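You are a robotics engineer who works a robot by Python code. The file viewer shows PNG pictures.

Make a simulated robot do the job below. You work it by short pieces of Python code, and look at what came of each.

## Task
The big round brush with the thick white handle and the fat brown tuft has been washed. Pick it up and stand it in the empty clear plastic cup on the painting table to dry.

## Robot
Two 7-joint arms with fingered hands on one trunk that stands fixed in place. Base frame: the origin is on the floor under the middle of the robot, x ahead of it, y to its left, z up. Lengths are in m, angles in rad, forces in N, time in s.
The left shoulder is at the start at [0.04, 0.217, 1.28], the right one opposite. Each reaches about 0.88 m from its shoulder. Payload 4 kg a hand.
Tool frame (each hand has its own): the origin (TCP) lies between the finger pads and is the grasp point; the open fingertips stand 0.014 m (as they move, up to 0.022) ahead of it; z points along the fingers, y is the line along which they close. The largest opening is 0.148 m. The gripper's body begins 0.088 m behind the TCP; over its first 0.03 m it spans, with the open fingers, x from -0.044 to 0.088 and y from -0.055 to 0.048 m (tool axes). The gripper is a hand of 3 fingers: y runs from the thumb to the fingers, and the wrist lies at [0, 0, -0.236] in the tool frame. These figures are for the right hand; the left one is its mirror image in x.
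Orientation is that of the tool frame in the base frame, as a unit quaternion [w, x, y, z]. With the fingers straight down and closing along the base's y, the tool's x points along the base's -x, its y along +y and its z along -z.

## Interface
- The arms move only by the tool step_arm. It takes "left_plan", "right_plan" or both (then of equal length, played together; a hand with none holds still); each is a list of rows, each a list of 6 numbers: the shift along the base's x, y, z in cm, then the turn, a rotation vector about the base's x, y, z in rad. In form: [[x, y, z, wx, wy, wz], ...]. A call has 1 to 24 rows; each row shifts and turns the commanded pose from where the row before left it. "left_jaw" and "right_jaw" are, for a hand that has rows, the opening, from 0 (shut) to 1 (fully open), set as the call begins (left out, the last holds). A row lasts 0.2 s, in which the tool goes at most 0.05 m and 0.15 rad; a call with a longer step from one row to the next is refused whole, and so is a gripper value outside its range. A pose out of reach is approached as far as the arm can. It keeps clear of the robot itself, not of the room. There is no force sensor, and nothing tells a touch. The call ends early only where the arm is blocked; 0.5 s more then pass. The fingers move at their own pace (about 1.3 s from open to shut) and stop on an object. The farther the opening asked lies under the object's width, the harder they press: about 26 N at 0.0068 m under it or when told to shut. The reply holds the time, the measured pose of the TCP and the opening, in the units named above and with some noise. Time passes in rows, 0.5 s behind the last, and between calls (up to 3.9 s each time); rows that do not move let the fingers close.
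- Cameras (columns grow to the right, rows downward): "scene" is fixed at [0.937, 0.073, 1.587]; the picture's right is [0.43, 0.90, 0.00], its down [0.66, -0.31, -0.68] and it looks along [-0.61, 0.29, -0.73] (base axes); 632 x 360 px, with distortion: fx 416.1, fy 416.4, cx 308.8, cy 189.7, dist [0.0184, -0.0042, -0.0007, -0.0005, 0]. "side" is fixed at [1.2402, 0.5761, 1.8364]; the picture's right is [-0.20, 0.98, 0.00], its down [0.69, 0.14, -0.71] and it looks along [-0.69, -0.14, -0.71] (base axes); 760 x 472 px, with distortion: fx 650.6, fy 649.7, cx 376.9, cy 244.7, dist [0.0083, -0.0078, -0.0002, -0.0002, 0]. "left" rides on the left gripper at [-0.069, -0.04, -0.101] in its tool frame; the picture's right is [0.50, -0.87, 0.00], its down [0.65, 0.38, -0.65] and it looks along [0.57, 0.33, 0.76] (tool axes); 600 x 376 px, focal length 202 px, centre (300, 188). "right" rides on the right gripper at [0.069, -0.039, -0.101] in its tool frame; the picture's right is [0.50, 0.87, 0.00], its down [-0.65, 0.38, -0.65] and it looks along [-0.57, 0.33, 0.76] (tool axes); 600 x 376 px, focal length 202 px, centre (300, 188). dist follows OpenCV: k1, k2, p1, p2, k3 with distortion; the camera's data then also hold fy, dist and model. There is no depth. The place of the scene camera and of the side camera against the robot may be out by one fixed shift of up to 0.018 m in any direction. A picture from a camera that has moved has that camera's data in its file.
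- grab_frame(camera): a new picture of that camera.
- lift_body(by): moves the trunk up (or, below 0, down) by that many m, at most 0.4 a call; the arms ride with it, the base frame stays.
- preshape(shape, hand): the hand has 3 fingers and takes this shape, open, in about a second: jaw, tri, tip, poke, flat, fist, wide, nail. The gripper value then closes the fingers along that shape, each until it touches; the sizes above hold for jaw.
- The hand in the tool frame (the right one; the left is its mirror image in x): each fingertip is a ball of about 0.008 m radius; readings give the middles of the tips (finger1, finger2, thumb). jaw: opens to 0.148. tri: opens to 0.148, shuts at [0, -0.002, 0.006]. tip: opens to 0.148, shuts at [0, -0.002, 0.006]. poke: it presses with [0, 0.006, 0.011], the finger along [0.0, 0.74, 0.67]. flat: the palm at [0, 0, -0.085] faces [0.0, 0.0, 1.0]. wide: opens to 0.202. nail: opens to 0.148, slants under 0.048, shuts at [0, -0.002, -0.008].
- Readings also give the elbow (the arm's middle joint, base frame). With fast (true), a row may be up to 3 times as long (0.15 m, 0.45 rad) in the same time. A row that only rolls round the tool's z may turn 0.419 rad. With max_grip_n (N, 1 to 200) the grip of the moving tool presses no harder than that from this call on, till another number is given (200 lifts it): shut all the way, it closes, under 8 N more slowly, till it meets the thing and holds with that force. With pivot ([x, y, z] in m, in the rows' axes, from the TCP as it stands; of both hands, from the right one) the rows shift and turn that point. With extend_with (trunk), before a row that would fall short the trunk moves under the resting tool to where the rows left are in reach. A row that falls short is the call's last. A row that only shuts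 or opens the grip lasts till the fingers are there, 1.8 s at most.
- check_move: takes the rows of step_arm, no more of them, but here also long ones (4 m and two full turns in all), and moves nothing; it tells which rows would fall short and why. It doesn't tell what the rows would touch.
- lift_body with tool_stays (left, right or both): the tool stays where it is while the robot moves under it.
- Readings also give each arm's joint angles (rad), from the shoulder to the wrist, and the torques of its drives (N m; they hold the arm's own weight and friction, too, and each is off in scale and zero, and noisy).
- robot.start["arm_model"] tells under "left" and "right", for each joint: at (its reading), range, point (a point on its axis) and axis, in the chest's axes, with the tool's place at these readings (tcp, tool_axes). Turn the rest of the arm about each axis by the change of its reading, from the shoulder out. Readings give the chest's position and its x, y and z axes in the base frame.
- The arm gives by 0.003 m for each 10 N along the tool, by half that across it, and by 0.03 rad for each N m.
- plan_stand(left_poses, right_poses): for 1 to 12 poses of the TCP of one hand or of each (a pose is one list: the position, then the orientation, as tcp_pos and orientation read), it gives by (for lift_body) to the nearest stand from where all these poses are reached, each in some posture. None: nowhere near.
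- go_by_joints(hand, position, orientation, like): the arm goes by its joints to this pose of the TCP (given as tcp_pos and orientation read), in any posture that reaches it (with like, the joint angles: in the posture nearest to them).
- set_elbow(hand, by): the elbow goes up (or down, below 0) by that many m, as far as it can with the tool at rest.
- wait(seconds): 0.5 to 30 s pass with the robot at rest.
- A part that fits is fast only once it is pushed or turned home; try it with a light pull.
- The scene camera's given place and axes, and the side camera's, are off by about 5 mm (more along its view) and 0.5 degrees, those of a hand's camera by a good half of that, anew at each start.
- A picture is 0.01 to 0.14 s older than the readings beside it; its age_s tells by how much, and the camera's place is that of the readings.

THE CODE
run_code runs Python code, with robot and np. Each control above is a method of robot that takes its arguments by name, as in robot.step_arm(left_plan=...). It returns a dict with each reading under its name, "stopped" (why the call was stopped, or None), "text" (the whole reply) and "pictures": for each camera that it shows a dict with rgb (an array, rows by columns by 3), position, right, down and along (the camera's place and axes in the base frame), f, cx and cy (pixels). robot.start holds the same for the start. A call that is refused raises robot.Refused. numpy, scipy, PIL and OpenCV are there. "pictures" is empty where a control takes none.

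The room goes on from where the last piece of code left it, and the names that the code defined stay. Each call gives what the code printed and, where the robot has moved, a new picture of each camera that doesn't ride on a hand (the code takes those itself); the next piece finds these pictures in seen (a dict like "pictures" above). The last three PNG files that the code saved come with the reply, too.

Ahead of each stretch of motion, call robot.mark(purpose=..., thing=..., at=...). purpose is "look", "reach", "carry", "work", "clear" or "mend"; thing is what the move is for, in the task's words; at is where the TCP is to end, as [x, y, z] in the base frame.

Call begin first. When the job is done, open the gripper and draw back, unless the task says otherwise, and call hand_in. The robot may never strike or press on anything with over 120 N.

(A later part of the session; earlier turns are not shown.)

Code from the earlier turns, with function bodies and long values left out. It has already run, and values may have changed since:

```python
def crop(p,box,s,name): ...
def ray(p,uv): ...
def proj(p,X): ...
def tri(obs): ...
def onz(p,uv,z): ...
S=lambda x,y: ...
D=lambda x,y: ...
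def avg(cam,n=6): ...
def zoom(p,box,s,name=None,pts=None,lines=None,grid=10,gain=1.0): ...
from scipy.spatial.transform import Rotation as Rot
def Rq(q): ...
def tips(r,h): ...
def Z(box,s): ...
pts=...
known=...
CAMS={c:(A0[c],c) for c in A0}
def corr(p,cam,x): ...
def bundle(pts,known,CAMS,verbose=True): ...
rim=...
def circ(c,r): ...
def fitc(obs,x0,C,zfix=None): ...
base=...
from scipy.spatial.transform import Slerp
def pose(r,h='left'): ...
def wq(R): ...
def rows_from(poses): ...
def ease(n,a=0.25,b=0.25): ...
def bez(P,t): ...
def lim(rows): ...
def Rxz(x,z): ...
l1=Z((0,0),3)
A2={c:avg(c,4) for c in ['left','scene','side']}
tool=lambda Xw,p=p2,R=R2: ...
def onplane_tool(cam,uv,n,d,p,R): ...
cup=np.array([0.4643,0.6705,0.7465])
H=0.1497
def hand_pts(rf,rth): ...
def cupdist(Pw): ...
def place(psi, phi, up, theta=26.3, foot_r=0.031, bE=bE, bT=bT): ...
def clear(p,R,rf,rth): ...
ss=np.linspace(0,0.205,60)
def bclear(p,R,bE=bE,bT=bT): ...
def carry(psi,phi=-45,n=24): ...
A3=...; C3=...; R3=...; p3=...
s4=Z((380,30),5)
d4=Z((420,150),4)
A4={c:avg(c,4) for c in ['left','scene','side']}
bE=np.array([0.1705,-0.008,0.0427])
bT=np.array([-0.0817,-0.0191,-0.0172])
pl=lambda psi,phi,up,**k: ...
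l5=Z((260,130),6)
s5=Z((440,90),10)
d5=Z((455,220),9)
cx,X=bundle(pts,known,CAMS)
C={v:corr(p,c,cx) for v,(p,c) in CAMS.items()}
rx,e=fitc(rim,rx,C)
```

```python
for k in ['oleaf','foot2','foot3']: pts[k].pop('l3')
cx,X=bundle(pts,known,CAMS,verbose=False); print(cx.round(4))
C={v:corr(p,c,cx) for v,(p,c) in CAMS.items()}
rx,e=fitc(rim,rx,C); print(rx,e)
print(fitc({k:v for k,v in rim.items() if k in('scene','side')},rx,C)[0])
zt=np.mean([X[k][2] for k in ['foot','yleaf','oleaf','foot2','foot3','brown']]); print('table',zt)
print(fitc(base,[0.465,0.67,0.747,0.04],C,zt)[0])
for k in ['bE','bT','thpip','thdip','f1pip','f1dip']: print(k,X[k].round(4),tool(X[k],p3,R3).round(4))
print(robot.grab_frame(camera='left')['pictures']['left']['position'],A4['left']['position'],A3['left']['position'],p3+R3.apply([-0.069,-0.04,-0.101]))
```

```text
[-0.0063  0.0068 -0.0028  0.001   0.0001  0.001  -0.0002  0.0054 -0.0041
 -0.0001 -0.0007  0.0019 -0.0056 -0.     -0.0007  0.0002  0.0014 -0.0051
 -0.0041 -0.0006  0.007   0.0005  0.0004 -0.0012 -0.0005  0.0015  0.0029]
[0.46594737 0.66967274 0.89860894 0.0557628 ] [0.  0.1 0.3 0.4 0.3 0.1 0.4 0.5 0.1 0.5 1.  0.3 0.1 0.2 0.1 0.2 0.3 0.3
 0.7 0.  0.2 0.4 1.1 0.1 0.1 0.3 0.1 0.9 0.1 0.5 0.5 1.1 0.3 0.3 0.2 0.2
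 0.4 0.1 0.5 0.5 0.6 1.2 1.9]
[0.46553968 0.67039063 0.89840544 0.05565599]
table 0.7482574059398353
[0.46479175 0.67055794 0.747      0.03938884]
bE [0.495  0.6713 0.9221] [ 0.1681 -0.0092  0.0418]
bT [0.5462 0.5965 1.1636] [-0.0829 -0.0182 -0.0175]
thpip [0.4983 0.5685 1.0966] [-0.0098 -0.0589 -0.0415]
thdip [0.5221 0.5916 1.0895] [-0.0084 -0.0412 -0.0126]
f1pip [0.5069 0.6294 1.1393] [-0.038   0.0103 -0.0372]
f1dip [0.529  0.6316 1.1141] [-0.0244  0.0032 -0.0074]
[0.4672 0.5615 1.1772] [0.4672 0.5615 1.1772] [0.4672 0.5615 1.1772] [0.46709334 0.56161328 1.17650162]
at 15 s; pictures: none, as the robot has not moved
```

```python
cup=np.array([0.4655,0.6700,0.748]); H=0.150
bE=np.array([0.1695,-0.009,0.042]); bT=np.array([-0.083,-0.0185,-0.0175])
PSI,PHI=10,-52
pf,Rf=pl(PSI,PHI,0.009)
a=np.radians(PSI+PHI);h=np.array([np.cos(a),np.sin(a),0])
pm=pf+[0,0,0.015]+h*0.001
E3=p3+R3.apply(bE); Em=pm+Rf.apply(bE)
sl=Slerp([0,1],Rot.concatenate([R3,Rf]))
poses=[]
for t in ease(12,0.25,0.45):
    R=sl(min(1,t*1.3)); E=bez([E3,E3*0.65+Em*0.35+[-0.010,0,0.005],Em+[0,0,0.04]+h*0.008,Em],t)
    poses.append((E-R.apply(bE),R))
for p,R in poses: print(p.round(3),(p+R.apply(bE)-cup).round(3),bclear(p,R,bE,bT).min().round(4),clear(p,R,.008,.031).round(4))
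rows=rows_from(poses); chk=robot.check_move(left_plan=rows)['text']; print(lim(rows),chk)
if 'every row is in reach' in chk and min(bclear(p,R,bE,bT).min() for p,R in poses)>0.004:
    robot.mark(purpose='carry',thing='big round brush',at=pf.tolist())
    r=robot.step_arm(left_plan=rows); print(r['text'])
    p5,R5=pose(r); print(p5-pm,(R5*Rf.inv()).as_rotvec())
    A5={c:avg(c,4) for c in ['left','scene','side']}
    C5={c:corr(A5[c],c,cx) for c in A5}
    Bp=np.vstack([p5+R5.apply(bE),p5+R5.apply(bT),tips(r,'left')])
    cl=lambda c:[proj(c,circ(cup+[0,0,H],0.0557)),proj(c,circ(cup,0.039))]
    zoom(C5['left'],(0,0,600,376),3,'a.png',pts=proj(C5['left'],Bp),lines=cl(C5['left']),grid=20)
    zoom(C5['scene'],(390,110,520,240),8,'b.png',pts=proj(C5['scene'],Bp),lines=cl(C5['scene']),gain=1.2)
    zoom(C5['side'],(440,260,570,400),7,'c.png',pts=proj(C5['side'],Bp),lines=cl(C5['side']))
```

```text
[0.526 0.635 1.089] [0.029 0.002 0.173] 0.0273 0.1589
[0.524 0.636 1.084] [0.026 0.002 0.168] 0.0267 0.1542
[0.521 0.637 1.074] [0.021 0.003 0.158] 0.0276 0.1448
[0.517 0.638 1.058] [0.014 0.005 0.144] 0.0301 0.1304
[0.513 0.64  1.04 ] [0.007 0.007 0.126] 0.0303 0.1133
[0.51  0.642 1.021] [-0.     0.009  0.108] 0.0278 0.0962
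[0.508 0.643 1.002] [-0.006  0.011  0.09 ] 0.0239 0.0796
[0.507 0.645 0.983] [-0.011  0.012  0.072] 0.0187 0.0635
[0.506 0.646 0.968] [-0.014  0.014  0.058] 0.0137 0.048
[0.504 0.648 0.956] [-0.016  0.015  0.046] 0.0109 0.0363
[0.502 0.649 0.948] [-0.018  0.016  0.038] 0.0088 0.0278
[0.501 0.649 0.942] [-0.019  0.017  0.032] 0.0074 0.0219
[0.501 0.65  0.939] [-0.019  0.017  0.029] 0.0065 0.0186
(np.float64(1.93), np.float64(0.021)) every row is in reach
left fingertips at the last pose, as now bent (base frame): [[0.51, 0.654, 0.943], [0.502, 0.656, 0.933], [0.51, 0.622, 0.927]]
time: 18.2
left_tcp_pos: [0.5021, 0.6501, 0.9393]
left_orientation: [0.481, 0.037, 0.862, 0.155]
left_finger_gap: 0.0196
left_shape: jaw
left_fingertips: [[-0.006, 0.004, 0.0057], [0.0064, 0.0048, 0.0053], [-0.0006, -0.031, 0.007]]
left_joint angles: [1.117, 0.225, 1.855, 1.534, 2.508, 1.822, 2.049]
left_joint torques: [12.56, 4.14, -6.84, 3.44, 0.65, 0.28, -0.12]
left_elbow: [0.3516, 0.3271, 1.1166]
right_tcp_pos: [0.3819, 0.0197, 1.1641]
right_orientation: [0.0, 0.0, 1.0, -0.002]
right_finger_gap: 0.1478
right_shape: jaw
right_fingertips: [[0.0713, 0.0414, 0.006], [-0.0707, 0.0404, 0.006], [0.0007, -0.082, 0.006]]
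right_joint angles: [1.745, 0.188, -1.363, 1.904, -2.082, 2.161, 2.573]
right_joint torques: [21.81, 1.12, 9.35, -1.79, -0.03, 0.02, -0.08]
right_elbow: [0.3989, -0.2555, 1.3478]
left joints allow a turn about the tool's z of: [5.411, -1.571]
trunk travel left (down, up): [-0.45, 0.056]
chest position: [0.0065, 0.002, 1.2789]
chest axes: [[1.0, 0.0, -0.0045], [0.0, 1.0, -0.0017], [0.0045, 0.0017, 1.0]]
[0.00155821 0.00023351 0.00033763] [-0.00066123  0.00016593  0.00277792]
at 18 s; pictures: scene, side, a.png, b.png, c.png
```

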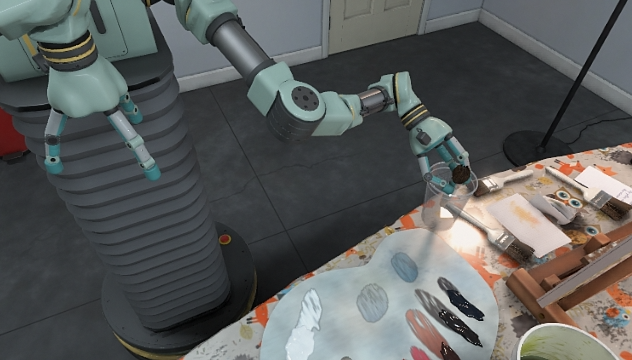

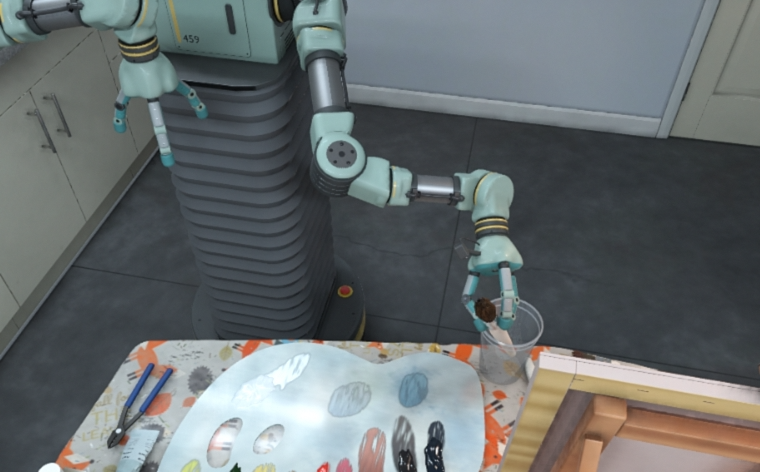

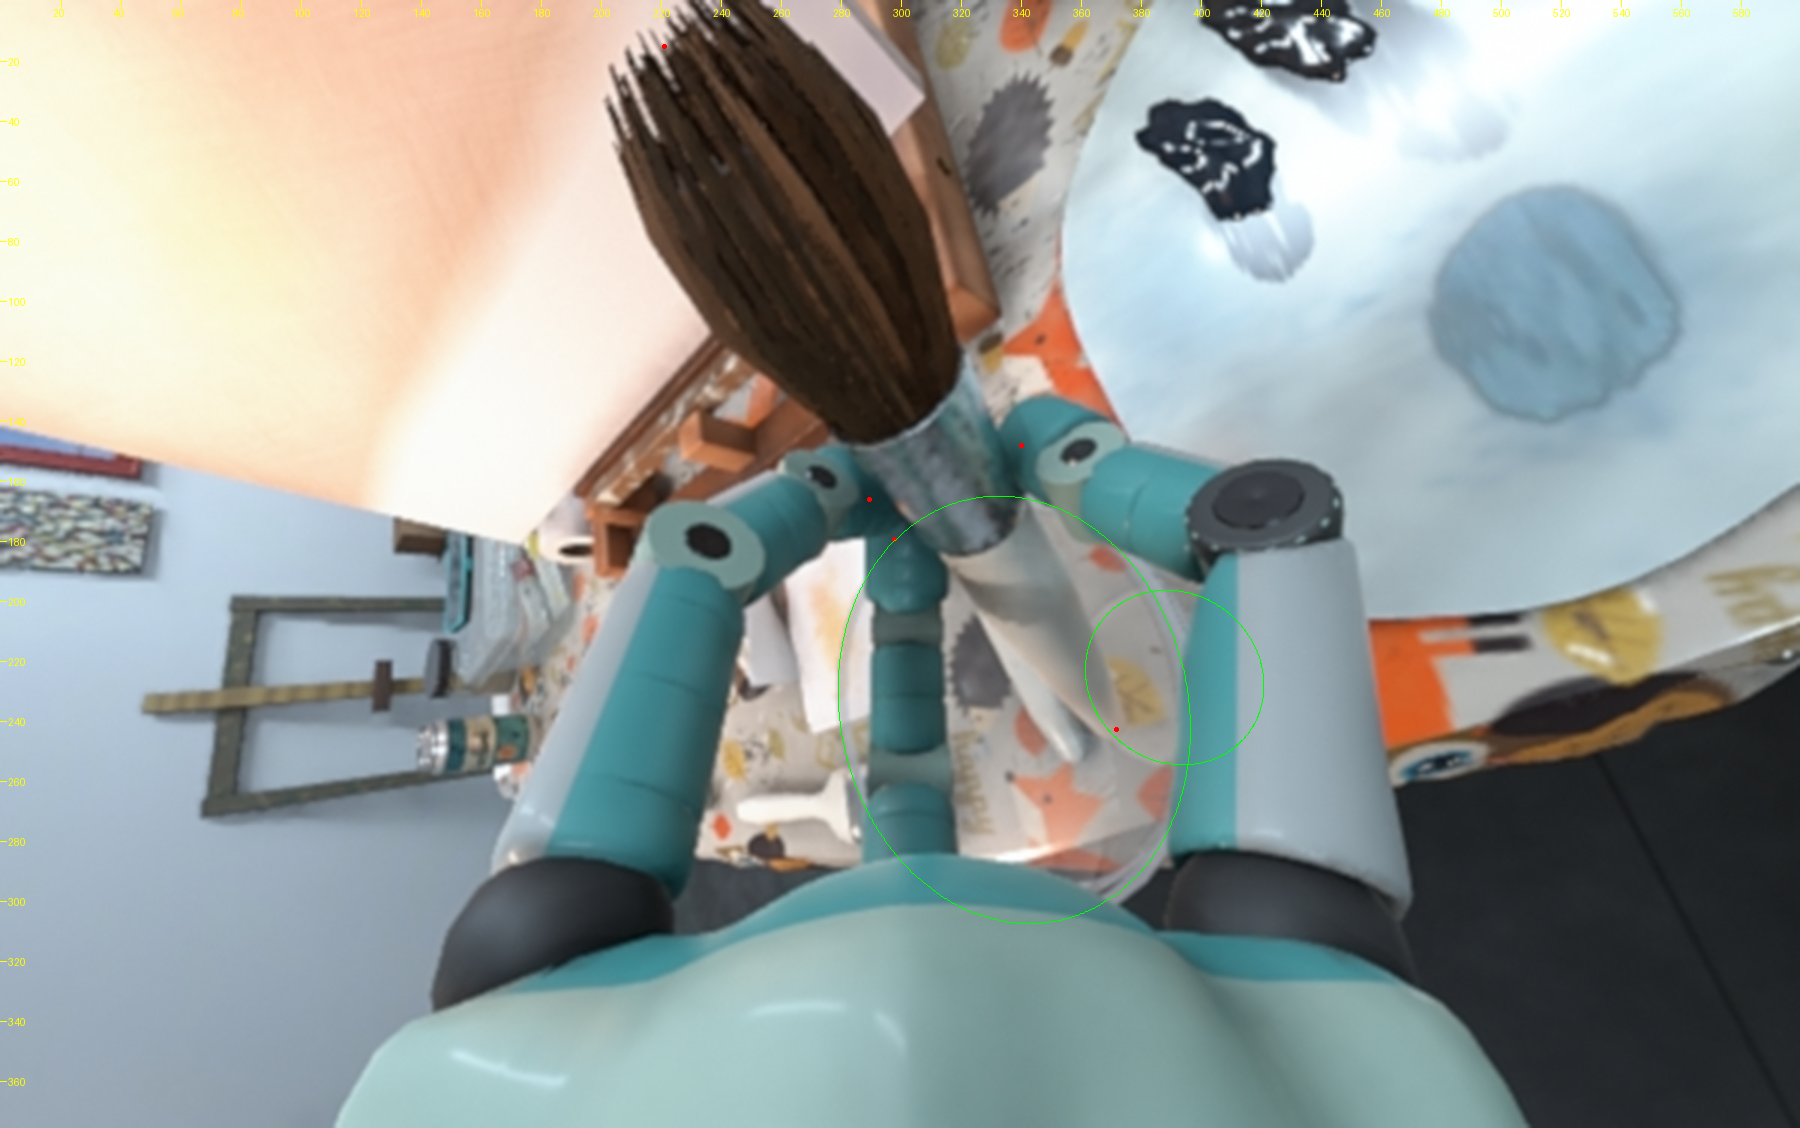

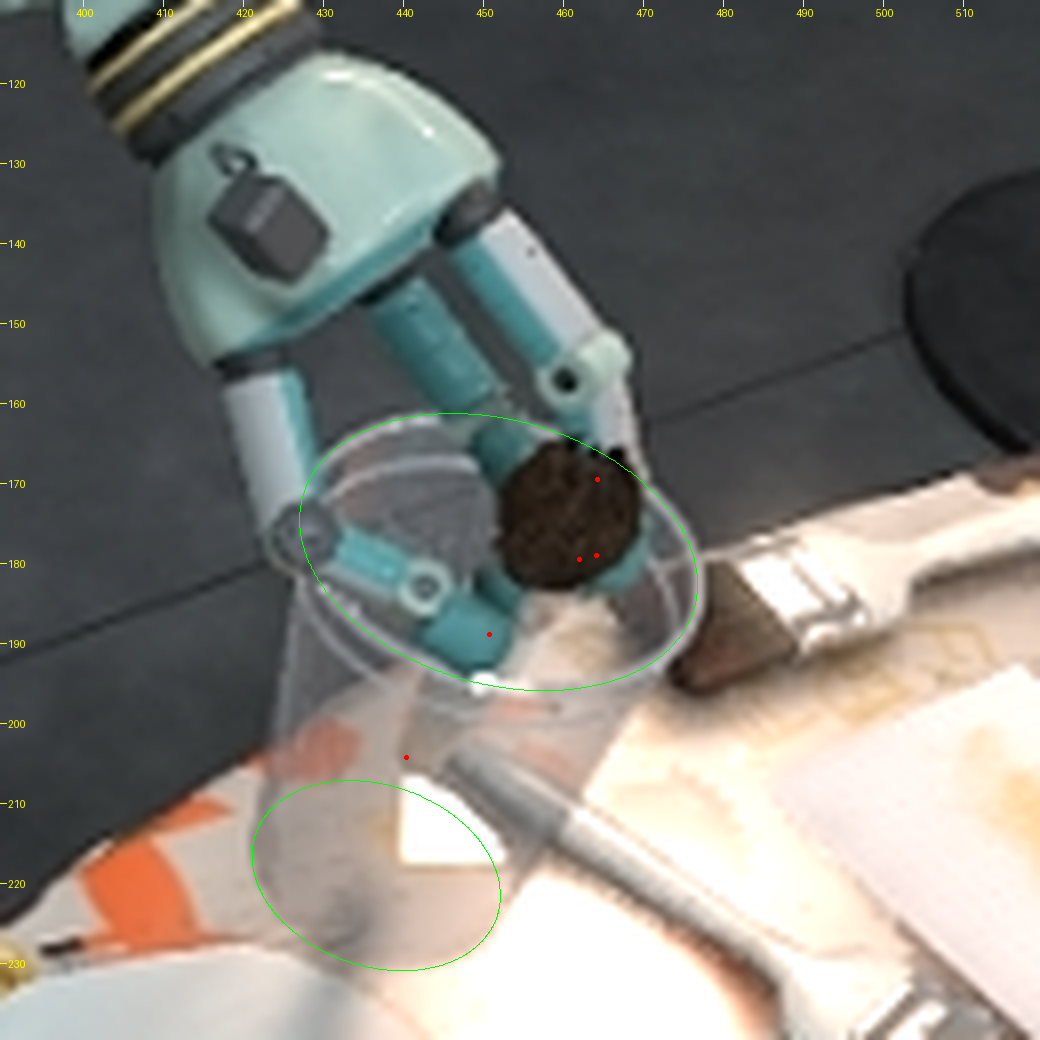

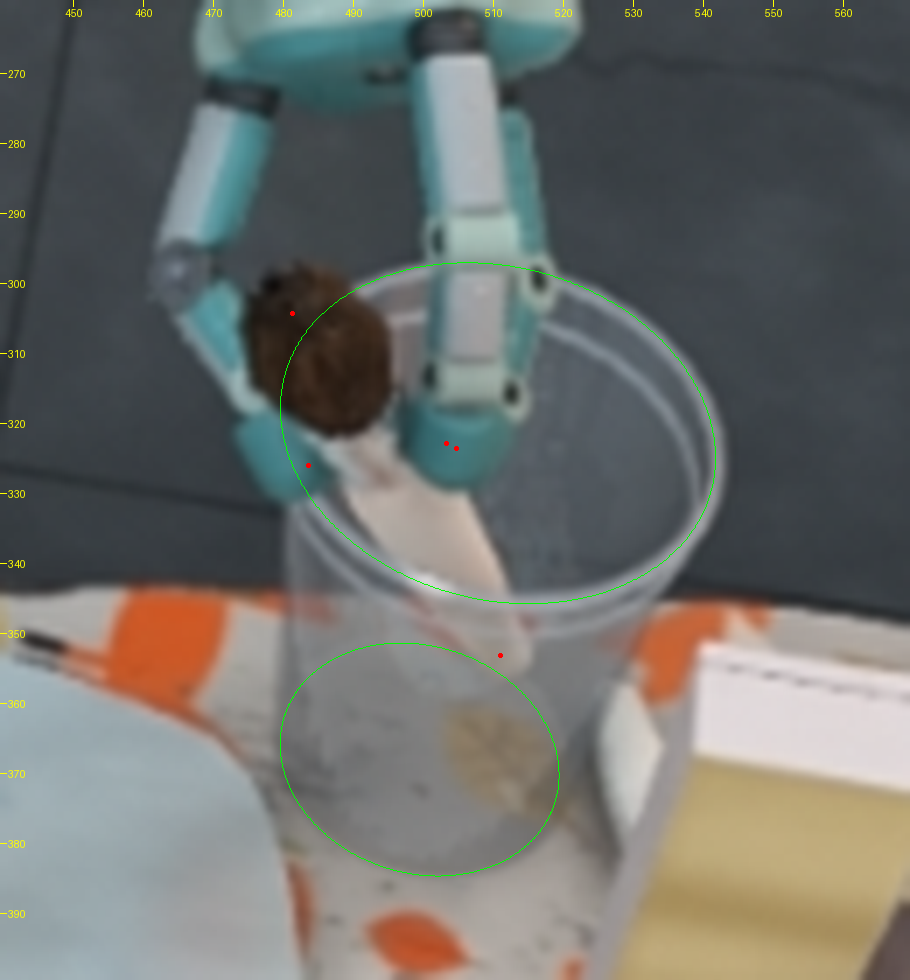

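```python
s6=Z((390,110),8); d6=Z((440,260),7)
C4={c:corr(A4[c],c,cx) for c in A4}
for nm,obs,(p,R) in [('tuftc now',[(C5['scene'],s6(570,515)),(C5['side'],d6(319,350)),(C5['left'],l1(775,190))],(p5,R5)),
 ('tuftc now2',[(C5['scene'],s6(570,515)),(C5['side'],d6(319,350))],(p5,R5)),
 ('tuftc before',[(C4['scene'],s5(462,318)),(C4['side'],d5(283,298))],(p3,R3)),
 ('hend now',[(C5['scene'],s6(425,750)),(C5['side'],d6(513,660))],(p5,R5)),
 ('hend before',[(C4['scene'],s5(247,892)),(C4['side'],d5(521,950))],(p3,R3)),
 ('thpip',[(C5['scene'],s6(305,535)),(C5['side'],d6(177,270)),(C5['left'],l1(1260,497))],(p5,R5)),
 ('f1pip',[(C5['scene'],s6(566,380)),(C5['side'],d6(437,240)),(C5['left'],l1(709,541))],(p5,R5))]:
    Xw,e=tri(obs); print(nm,Xw.round(4),e,tool(Xw,p,R).round(4))
ut=(bT-bE)/np.linalg.norm(bT-bE); print('model s=.232',(bE+ut*.232).round(4))
def sil(c,p,R):
    S_=np.array([0,.03,.06,.09,.12,.165,.205,.23,.259]); rr=np.array([.0055,.0075,.009,.0103,.011,.011,.0135,.0175,.012])
    Pw=p+R.apply(bE+S_[:,None]*ut); u=R.apply(ut); n=np.cross(u,Pw-c['position']); n/=np.linalg.norm(n,axis=1)[:,None]
    return [proj(c,Pw+n*rr[:,None]),proj(c,Pw-n*rr[:,None])]
zoom(C5['left'],(260,100,430,320),5,'a.png',lines=sil(C5['left'],p5,R5))
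zoom(C5['scene'],(415,150,490,235),12,'b.png',lines=sil(C5['scene'],p5,R5))
zoom(C5['side'],(460,285,550,390),10,'c.png',lines=sil(C5['side'],p5,R5))
```

```text
tuftc now [0.528  0.616  0.9918] [0.0023, 0.0026, 0.0015] [-0.064  -0.0187 -0.0118]
tuftc now2 [0.5234 0.6187 0.986 ] [0.0005, 0.0005] [-0.0562 -0.0175 -0.0122]
tuftc before [0.5428 0.6037 1.1384] [0.0009, 0.0009] [-0.0576 -0.0181 -0.0097]
hend now [0.4511 0.6905 0.7823] [0.0007, 0.0007] [ 0.1643 -0.0048  0.0433]
hend before [0.4967 0.6713 0.9242] [0.0004, 0.0004] [ 0.1655 -0.0088  0.0425]
thpip [0.4752 0.5823 0.9502] [0.0008, 0.001, 0.0004] [-0.009  -0.0587 -0.0437]
f1pip [0.4883 0.6433 0.9921] [0.0007, 0.0004, 0.0009] [-0.0372  0.0107 -0.039 ]
model s=.232 [-0.0562 -0.0175 -0.0112]
at 18 s; pictures: a.png, b.png, c.png
```

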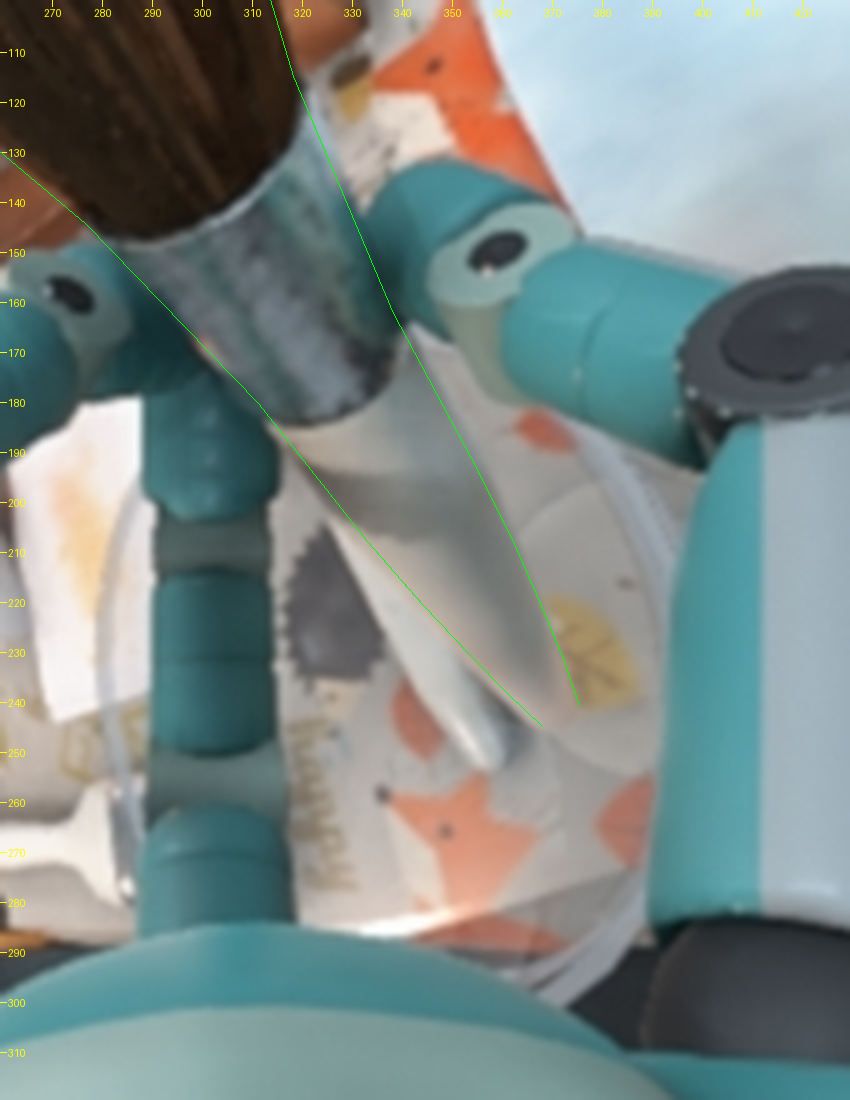

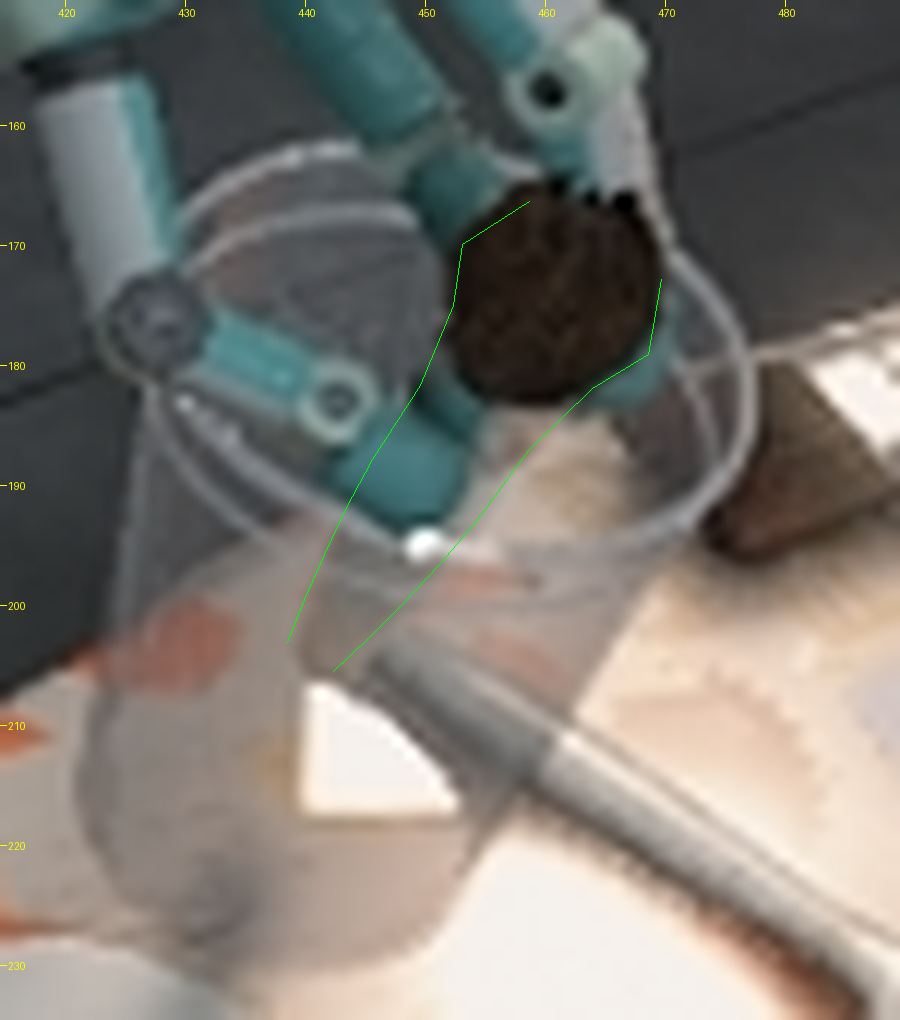

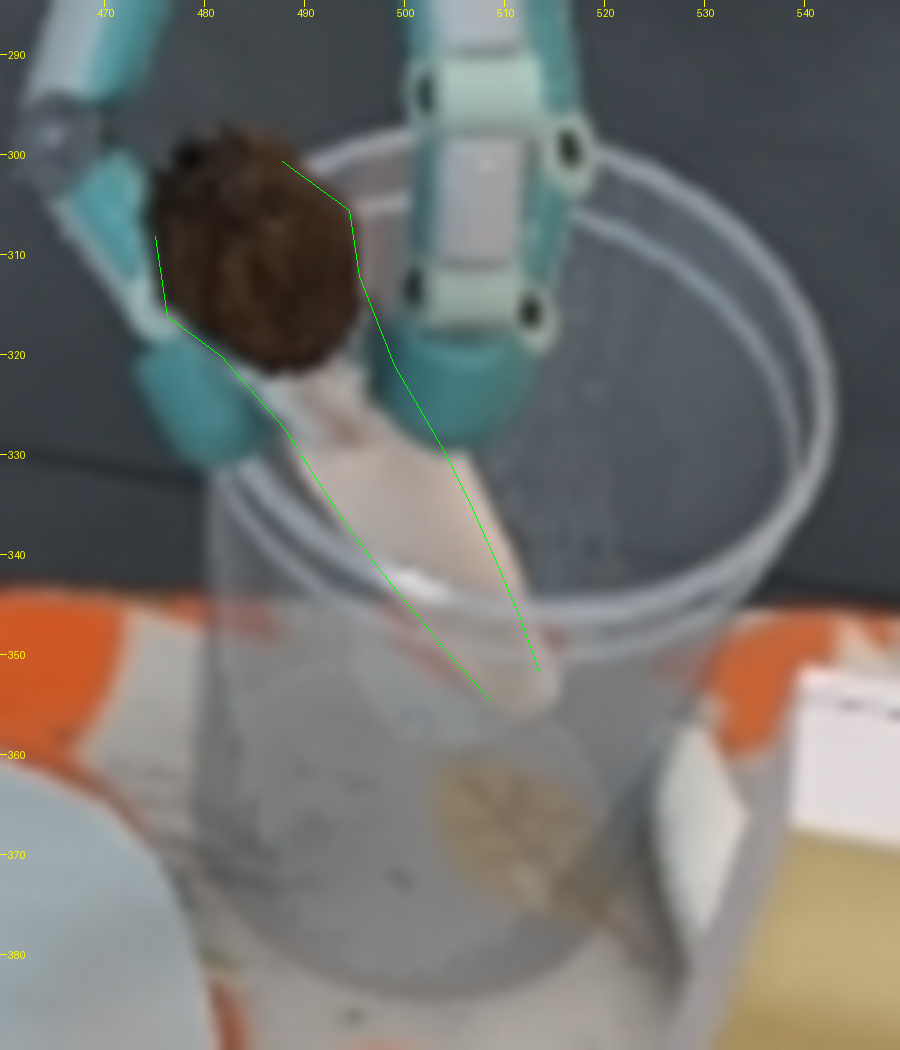

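```python
bE=np.array([0.1695,-0.0072,0.0425]); br=np.interp(ss,[0,.06,.12,.165,.205],[.0065,.010,.012,.0115,.0135])
print('now',bclear(p5,R5,bE,bT)[25:].min().round(4),(p5+R5.apply(bE)-cup).round(4))
best=None
for dh in np.arange(-0.006,0.004,0.0005):
    p=p5+[0,0,-0.015]+h*dh; g=bclear(p,R5,bE,bT)
    if g[25:].min()>=0.0002: best=(p,dh,g[25:].min(),g[0],clear(p,R5,.008,.031),clear(p,R5,.045,.045))
print(best,(best[0]+R5.apply(bE)-cup).round(4))
pr=best[0]
rows=rows_from([(p5+(pr-p5)*t,R5) for t in ease(4,0.01,0.7)])
robot.mark(purpose='carry',thing='big round brush',at=pr.tolist())
r=robot.step_arm(left_plan=rows); p6,R6=pose(r); print(p6,p6-pr,r['stopped'],r['left_fingertips'])
A6={c:avg(c,3) for c in ['left','scene','side']}
C6={c:corr(A6[c],c,cx) for c in A6}
print('gap',bclear(p6,R6,bE,bT)[25:].min().round(4),'fingers',clear(p6,R6,.008,.031).round(4),(p6+R6.apply(bE)-cup).round(4))
if r['stopped'] is None and np.linalg.norm(p6-pr)<0.003 and abs(r['left_finger_gap']-0.02)<0.004:
    robot.mark(purpose='clear',thing='big round brush',at=pr.tolist())
    r=robot.step_arm(left_plan=[[0]*6],left_jaw=0.5); print(r['text'])
p7,R7=pose(r)
A7={c:avg(c,4) for c in ['left','scene','side']}
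C7={c:corr(A7[c],c,cx) for c in A7}
zoom(C7['left'],(0,0,600,376),3,'a.png',lines=cl(C7['left']),grid=20)
zoom(C7['scene'],(390,110,520,240),8,'b.png',lines=cl(C7['scene']),gain=1.2)
zoom(C7['side'],(440,260,570,400),7,'c.png',lines=cl(C7['side']))
```

```text
now 0.0055 [-0.0176  0.0192  0.0297]
(array([0.50098528, 0.6511037 , 0.9243    ]), np.float64(-0.0014999999999999961), np.float64(0.00030856215794038133), np.float64(0.005469330207675454), np.float64(0.005035794461912126), np.float64(0.010688143438458053)) [-0.0188  0.0202  0.0147]
[0.5003 0.6507 0.9247] [-0.00068528 -0.0004037   0.0004    ] None [[-0.006, 0.004, 0.0057], [0.0064, 0.0048, 0.0053], [-0.0006, -0.031, 0.007]]
gap 0.0007 fingers 0.0052 [-0.0194  0.0201  0.0151]
time: 21.0
left_tcp_pos: [0.5004, 0.6504, 0.9248]
left_orientation: [0.481, 0.038, 0.862, 0.155]
left_finger_gap: 0.0743
left_shape: jaw
left_fingertips: [[-0.0384, 0.0229, 0.0059], [0.0396, 0.0218, 0.0058], [-0.0005, -0.0447, 0.0055]]
left_joint angles: [1.086, 0.229, 1.869, 1.499, 2.552, 1.791, 2.058]
left_joint torques: [12.6, 3.88, -7.3, 3.5, 0.54, 0.35, -0.14]
left_elbow: [0.3448, 0.3285, 1.1116]
right_tcp_pos: [0.3819, 0.0197, 1.1641]
right_orientation: [0.0, 0.0, 1.0, -0.002]
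right_finger_gap: 0.1478
right_shape: jaw
right_fingertips: [[0.0713, 0.0414, 0.006], [-0.0707, 0.0404, 0.006], [0.0007, -0.082, 0.006]]
right_joint angles: [1.742, 0.188, -1.365, 1.906, -2.084, 2.159, 2.574]
right_joint torques: [22.05, 0.82, 9.04, -1.74, -0.02, 0.06, -0.1]
right_elbow: [0.3989, -0.2555, 1.3478]
left joints allow a turn about the tool's z of: [5.411, -1.571]
trunk travel left (down, up): [-0.45, 0.056]
chest position: [0.0058, 0.0023, 1.2793]
chest axes: [[1.0, 0.0, -0.0044], [0.0, 1.0, -0.0016], [0.0044, 0.0016, 1.0]]
at 21 s; pictures: scene, side, a.png, b.png, c.png
```

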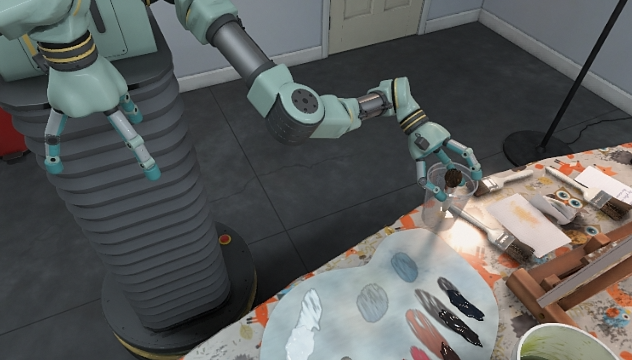

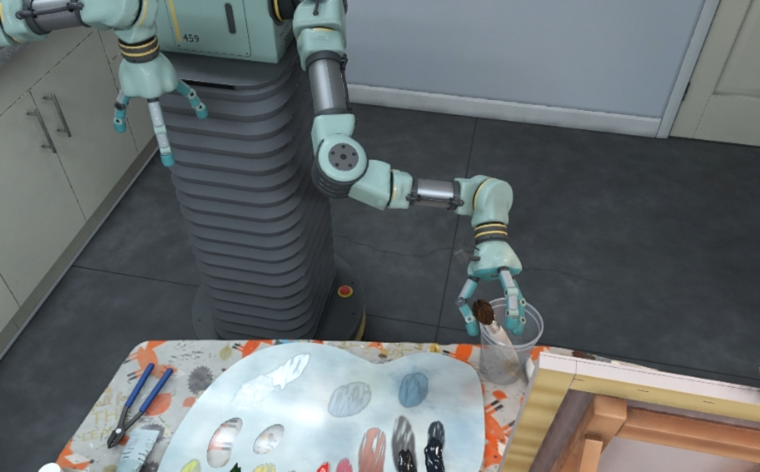

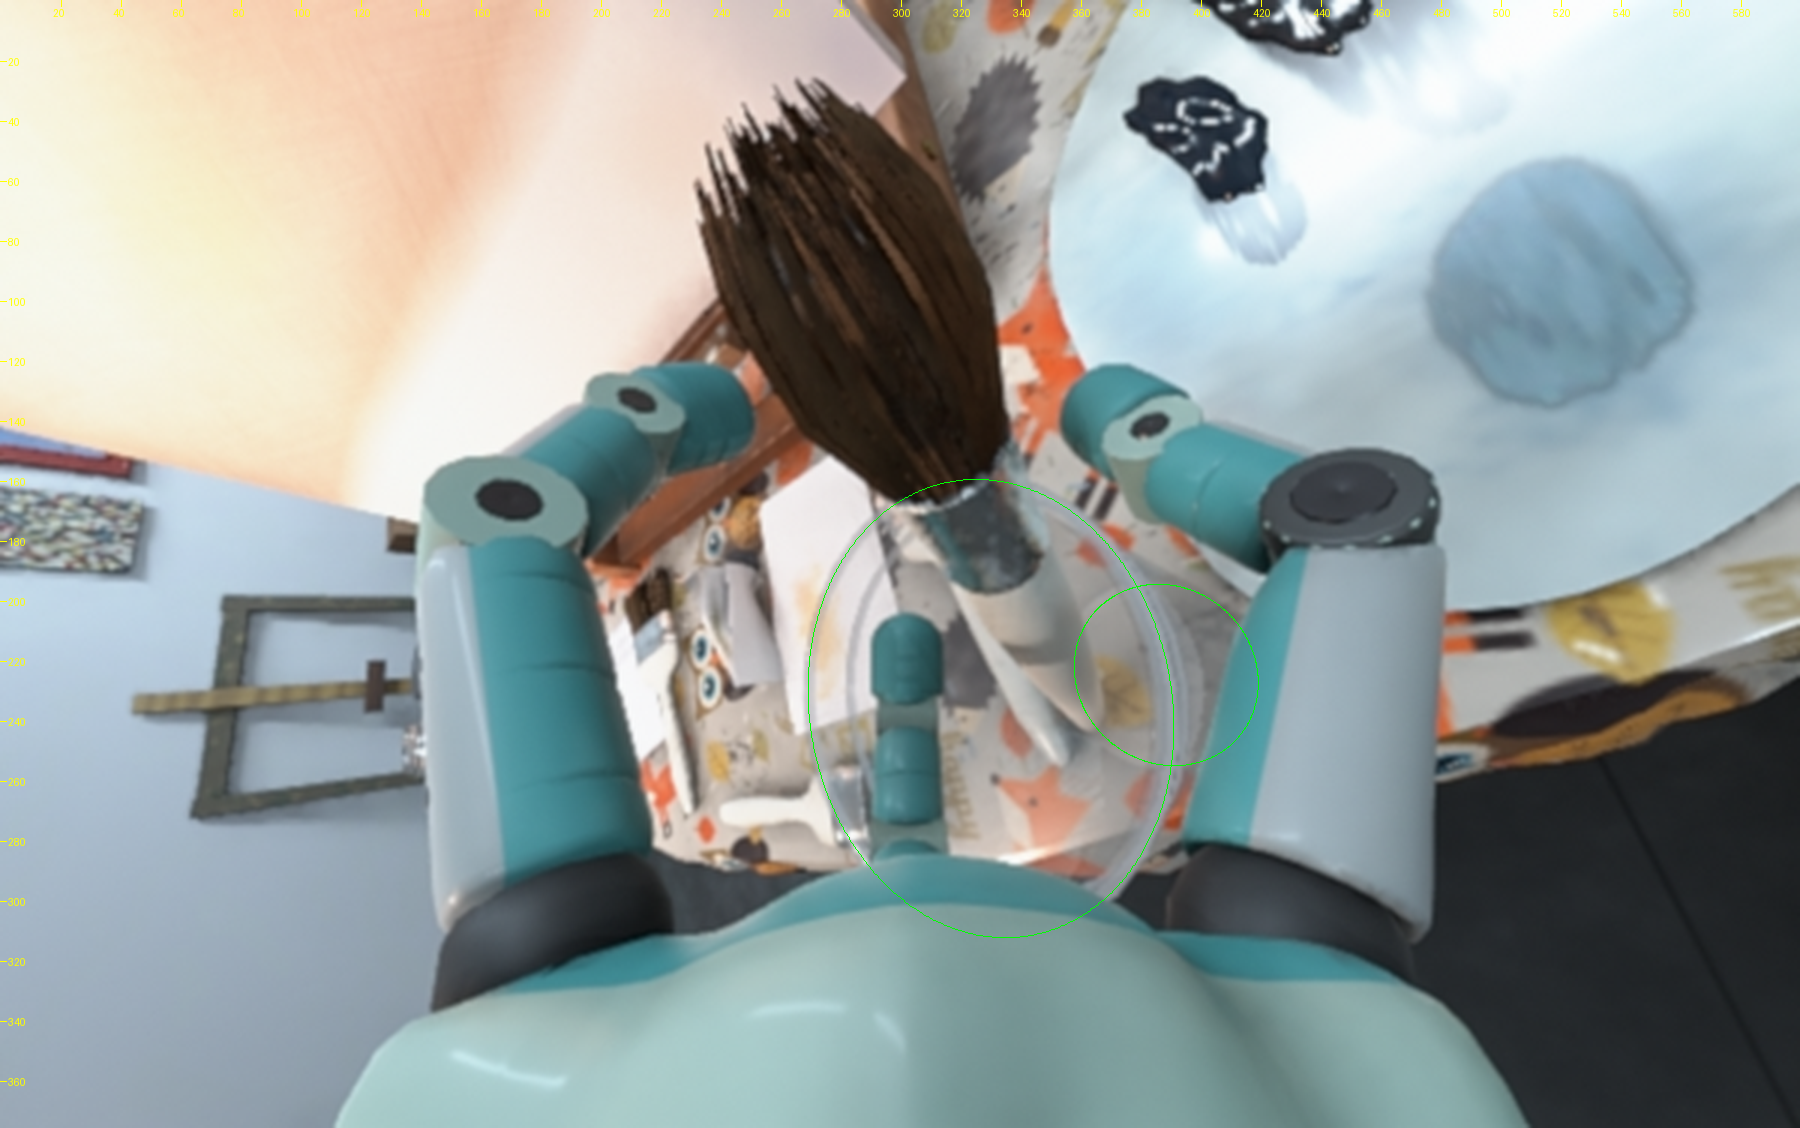

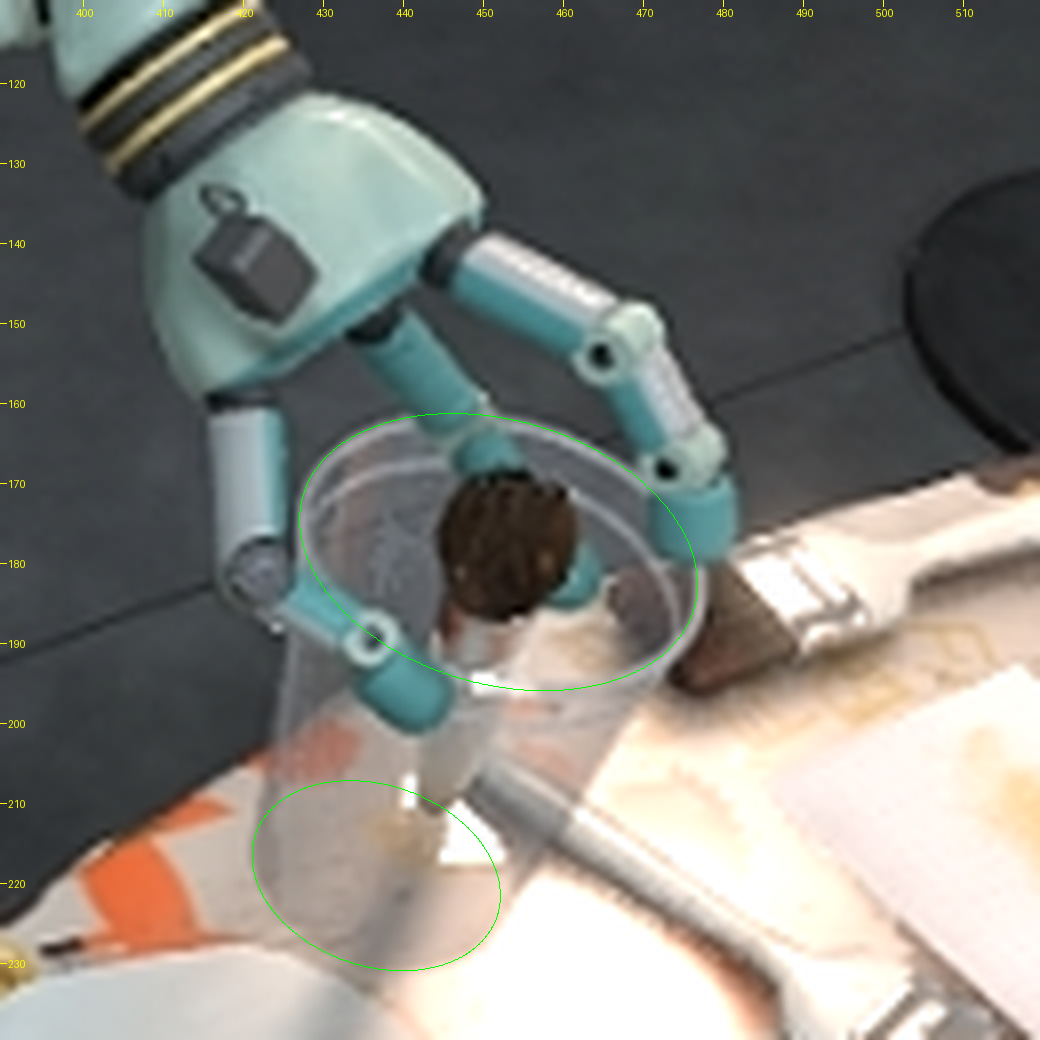

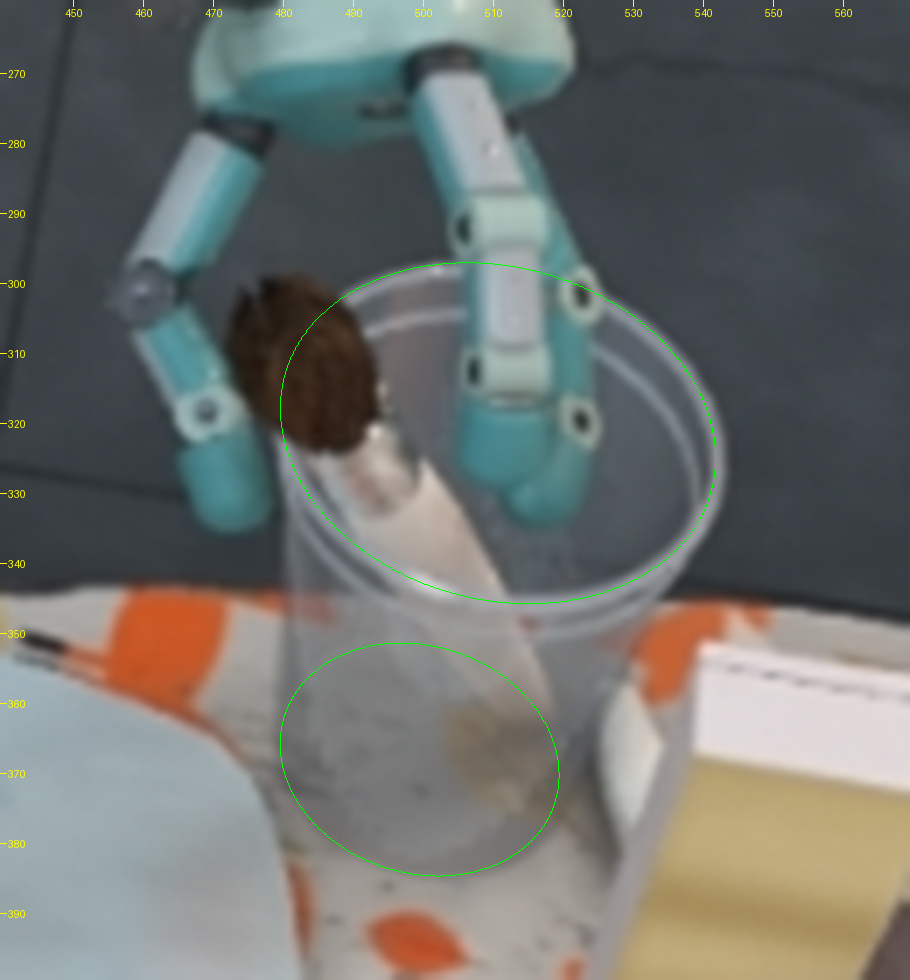

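```python
Tc,e=tri([(C7['scene'],s6(508,543)),(C7['side'],d6(304,362))]); print(Tc,e,tool(Tc,p7,R7))
En,e=tri([(C7['scene'],s6(437,803)),(C7['side'],d6(533,720)),(C7['left'],l1(1090,722))]); print(En,e,En-cup)
u=(Tc-En)/np.linalg.norm(Tc-En); print('lean',np.degrees(np.arccos(u[2])))
S2=np.linspace(-0.232,0.028,80); BP=Tc+S2[:,None]*u; BR=np.interp(S2+.232,[0,.06,.12,.165,.205,.23,.26],[.0065,.010,.012,.0115,.0135,.018,.014])
def bdist(p,R,rr):
    P,Rr=hand_pts(rr,rr); Pw=p+R.apply(P)
    return (np.linalg.norm(Pw[:,None]-BP[None],axis=2)-Rr[:,None]-BR[None]).min()
for name,dv in [('z',[0,0,-1]),('z,y',[0,-0.1,-1]),('z,x',[-0.2,0,-1]),('z,xy',[-0.2,-0.1,-1])]:
    d=R7.apply(dv); d/=np.linalg.norm(d)
    print(name,d.round(2),[(round(bdist(p7+d*t,R7,.045)*1000),round(clear(p7+d*t,R7,.045,.045)*1000)) for t in [0,.01,.02,.03,.04,.06,.08,.12]])
```

```text
[0.51036455 0.61638359 0.96491327] [0.0006, 0.0006] [-0.04542124 -0.0209296  -0.01908782]
[0.45239993 0.70135444 0.75581202] [0.0018, 0.0016, 0.0022] [-0.01310007  0.03135444  0.00781202]
lean 26.19300136149618
z [-0.84 -0.23  0.49] [(9, 11), (7, 8), (8, 8), (11, 11), (17, 13), (29, 17), (43, 27), (77, 53)]
z,y [-0.83 -0.32  0.46] [(9, 11), (8, 8), (10, 8), (14, 10), (15, 12), (24, 15), (38, 24), (72, 50)]
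z,x [-0.72 -0.27  0.64] [(9, 11), (7, 10), (7, 12), (9, 16), (14, 20), (24, 28), (38, 39), (70, 66)]
z,xy [-0.71 -0.36  0.61] [(9, 11), (8, 10), (9, 12), (12, 15), (15, 19), (23, 26), (36, 36), (67, 63)]
at 21 s; pictures: none, as the robot has not moved
```

```python
d=R7.apply([-0.2,-0.1,-1]); d/=np.linalg.norm(d)
pa=p7+d*0.11; pb=pa+d*0.07+[0,0,0.04]
rows1=rows_from([(p7+(pa-p7)*t,R7) for t in ease(7,0.6,0.01)])
rows2=rows_from([(pa+(pb-pa)*t,R7) for t in ease(5,0.01,0.6)])
chk=robot.check_move(left_plan=rows1+rows2)['text']; print(chk,clear(pa,R7,.082,.082),bdist(pa,R7,.082))
if 'every row is in reach' in chk:
    robot.mark(purpose='clear',thing='big round brush',at=pb.tolist())
    r=robot.step_arm(left_plan=rows1)
    if r['stopped'] is None: r=robot.step_arm(left_plan=rows2,left_jaw=1.0)
    print(r['text'])
A8={c:avg(c,4) for c in ['left','scene','side']}
C8={c:corr(A8[c],c,cx) for c in A8}
zoom(C8['left'],(0,0,600,376),2,'a.png',lines=cl(C8['left']),grid=0)
zoom(C8['scene'],(390,110,520,240),8,'b.png',lines=cl(C8['scene']),gain=1.2)
zoom(C8['side'],(440,260,570,400),7,'c.png',lines=cl(C8['side']))
```

```text
every row is in reach
left fingertips at the last pose, as now bent (base frame): [[0.397, 0.601, 1.11], [0.355, 0.616, 1.046], [0.382, 0.545, 1.058]] 0.039199445433458636 0.06960206816704545
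time: 24.6
left_tcp_pos: [0.3715, 0.5857, 1.0746]
left_orientation: [0.481, 0.037, 0.862, 0.154]
left_finger_gap: 0.1472
left_shape: jaw
left_fingertips: [[-0.0718, 0.0408, 0.0065], [0.0708, 0.0411, 0.0056], [-0.0002, -0.082, 0.0059]]
left_joint angles: [0.6, 0.262, 1.36, 2.213, 2.304, 2.894, 2.185]
left_joint torques: [8.3, 6.56, -3.89, 5.44, 0.33, 0.17, -0.05]
left_elbow: [0.2417, 0.3398, 0.9992]
right_tcp_pos: [0.382, 0.0197, 1.1641]
right_orientation: [0.0, 0.0, 1.0, -0.002]
right_finger_gap: 0.1478
right_shape: jaw
right_fingertips: [[0.0713, 0.0414, 0.006], [-0.0707, 0.0404, 0.006], [0.0007, -0.082, 0.006]]
right_joint angles: [1.744, 0.188, -1.365, 1.901, -2.084, 2.159, 2.571]
right_joint torques: [22.17, 1.34, 8.8, -2.14, -0.01, 0.04, -0.04]
right_elbow: [0.3989, -0.2555, 1.3478]
left joints allow a turn about the tool's z of: [5.76, -0.698]
trunk travel left (down, up): [-0.45, 0.056]
chest position: [0.0043, 0.0019, 1.28]
chest axes: [[1.0, -0.0001, -0.0038], [0.0001, 1.0, -0.0016], [0.0038, 0.0015, 1.0]]
at 25 s; pictures: scene, side, a.png, b.png, c.png
```

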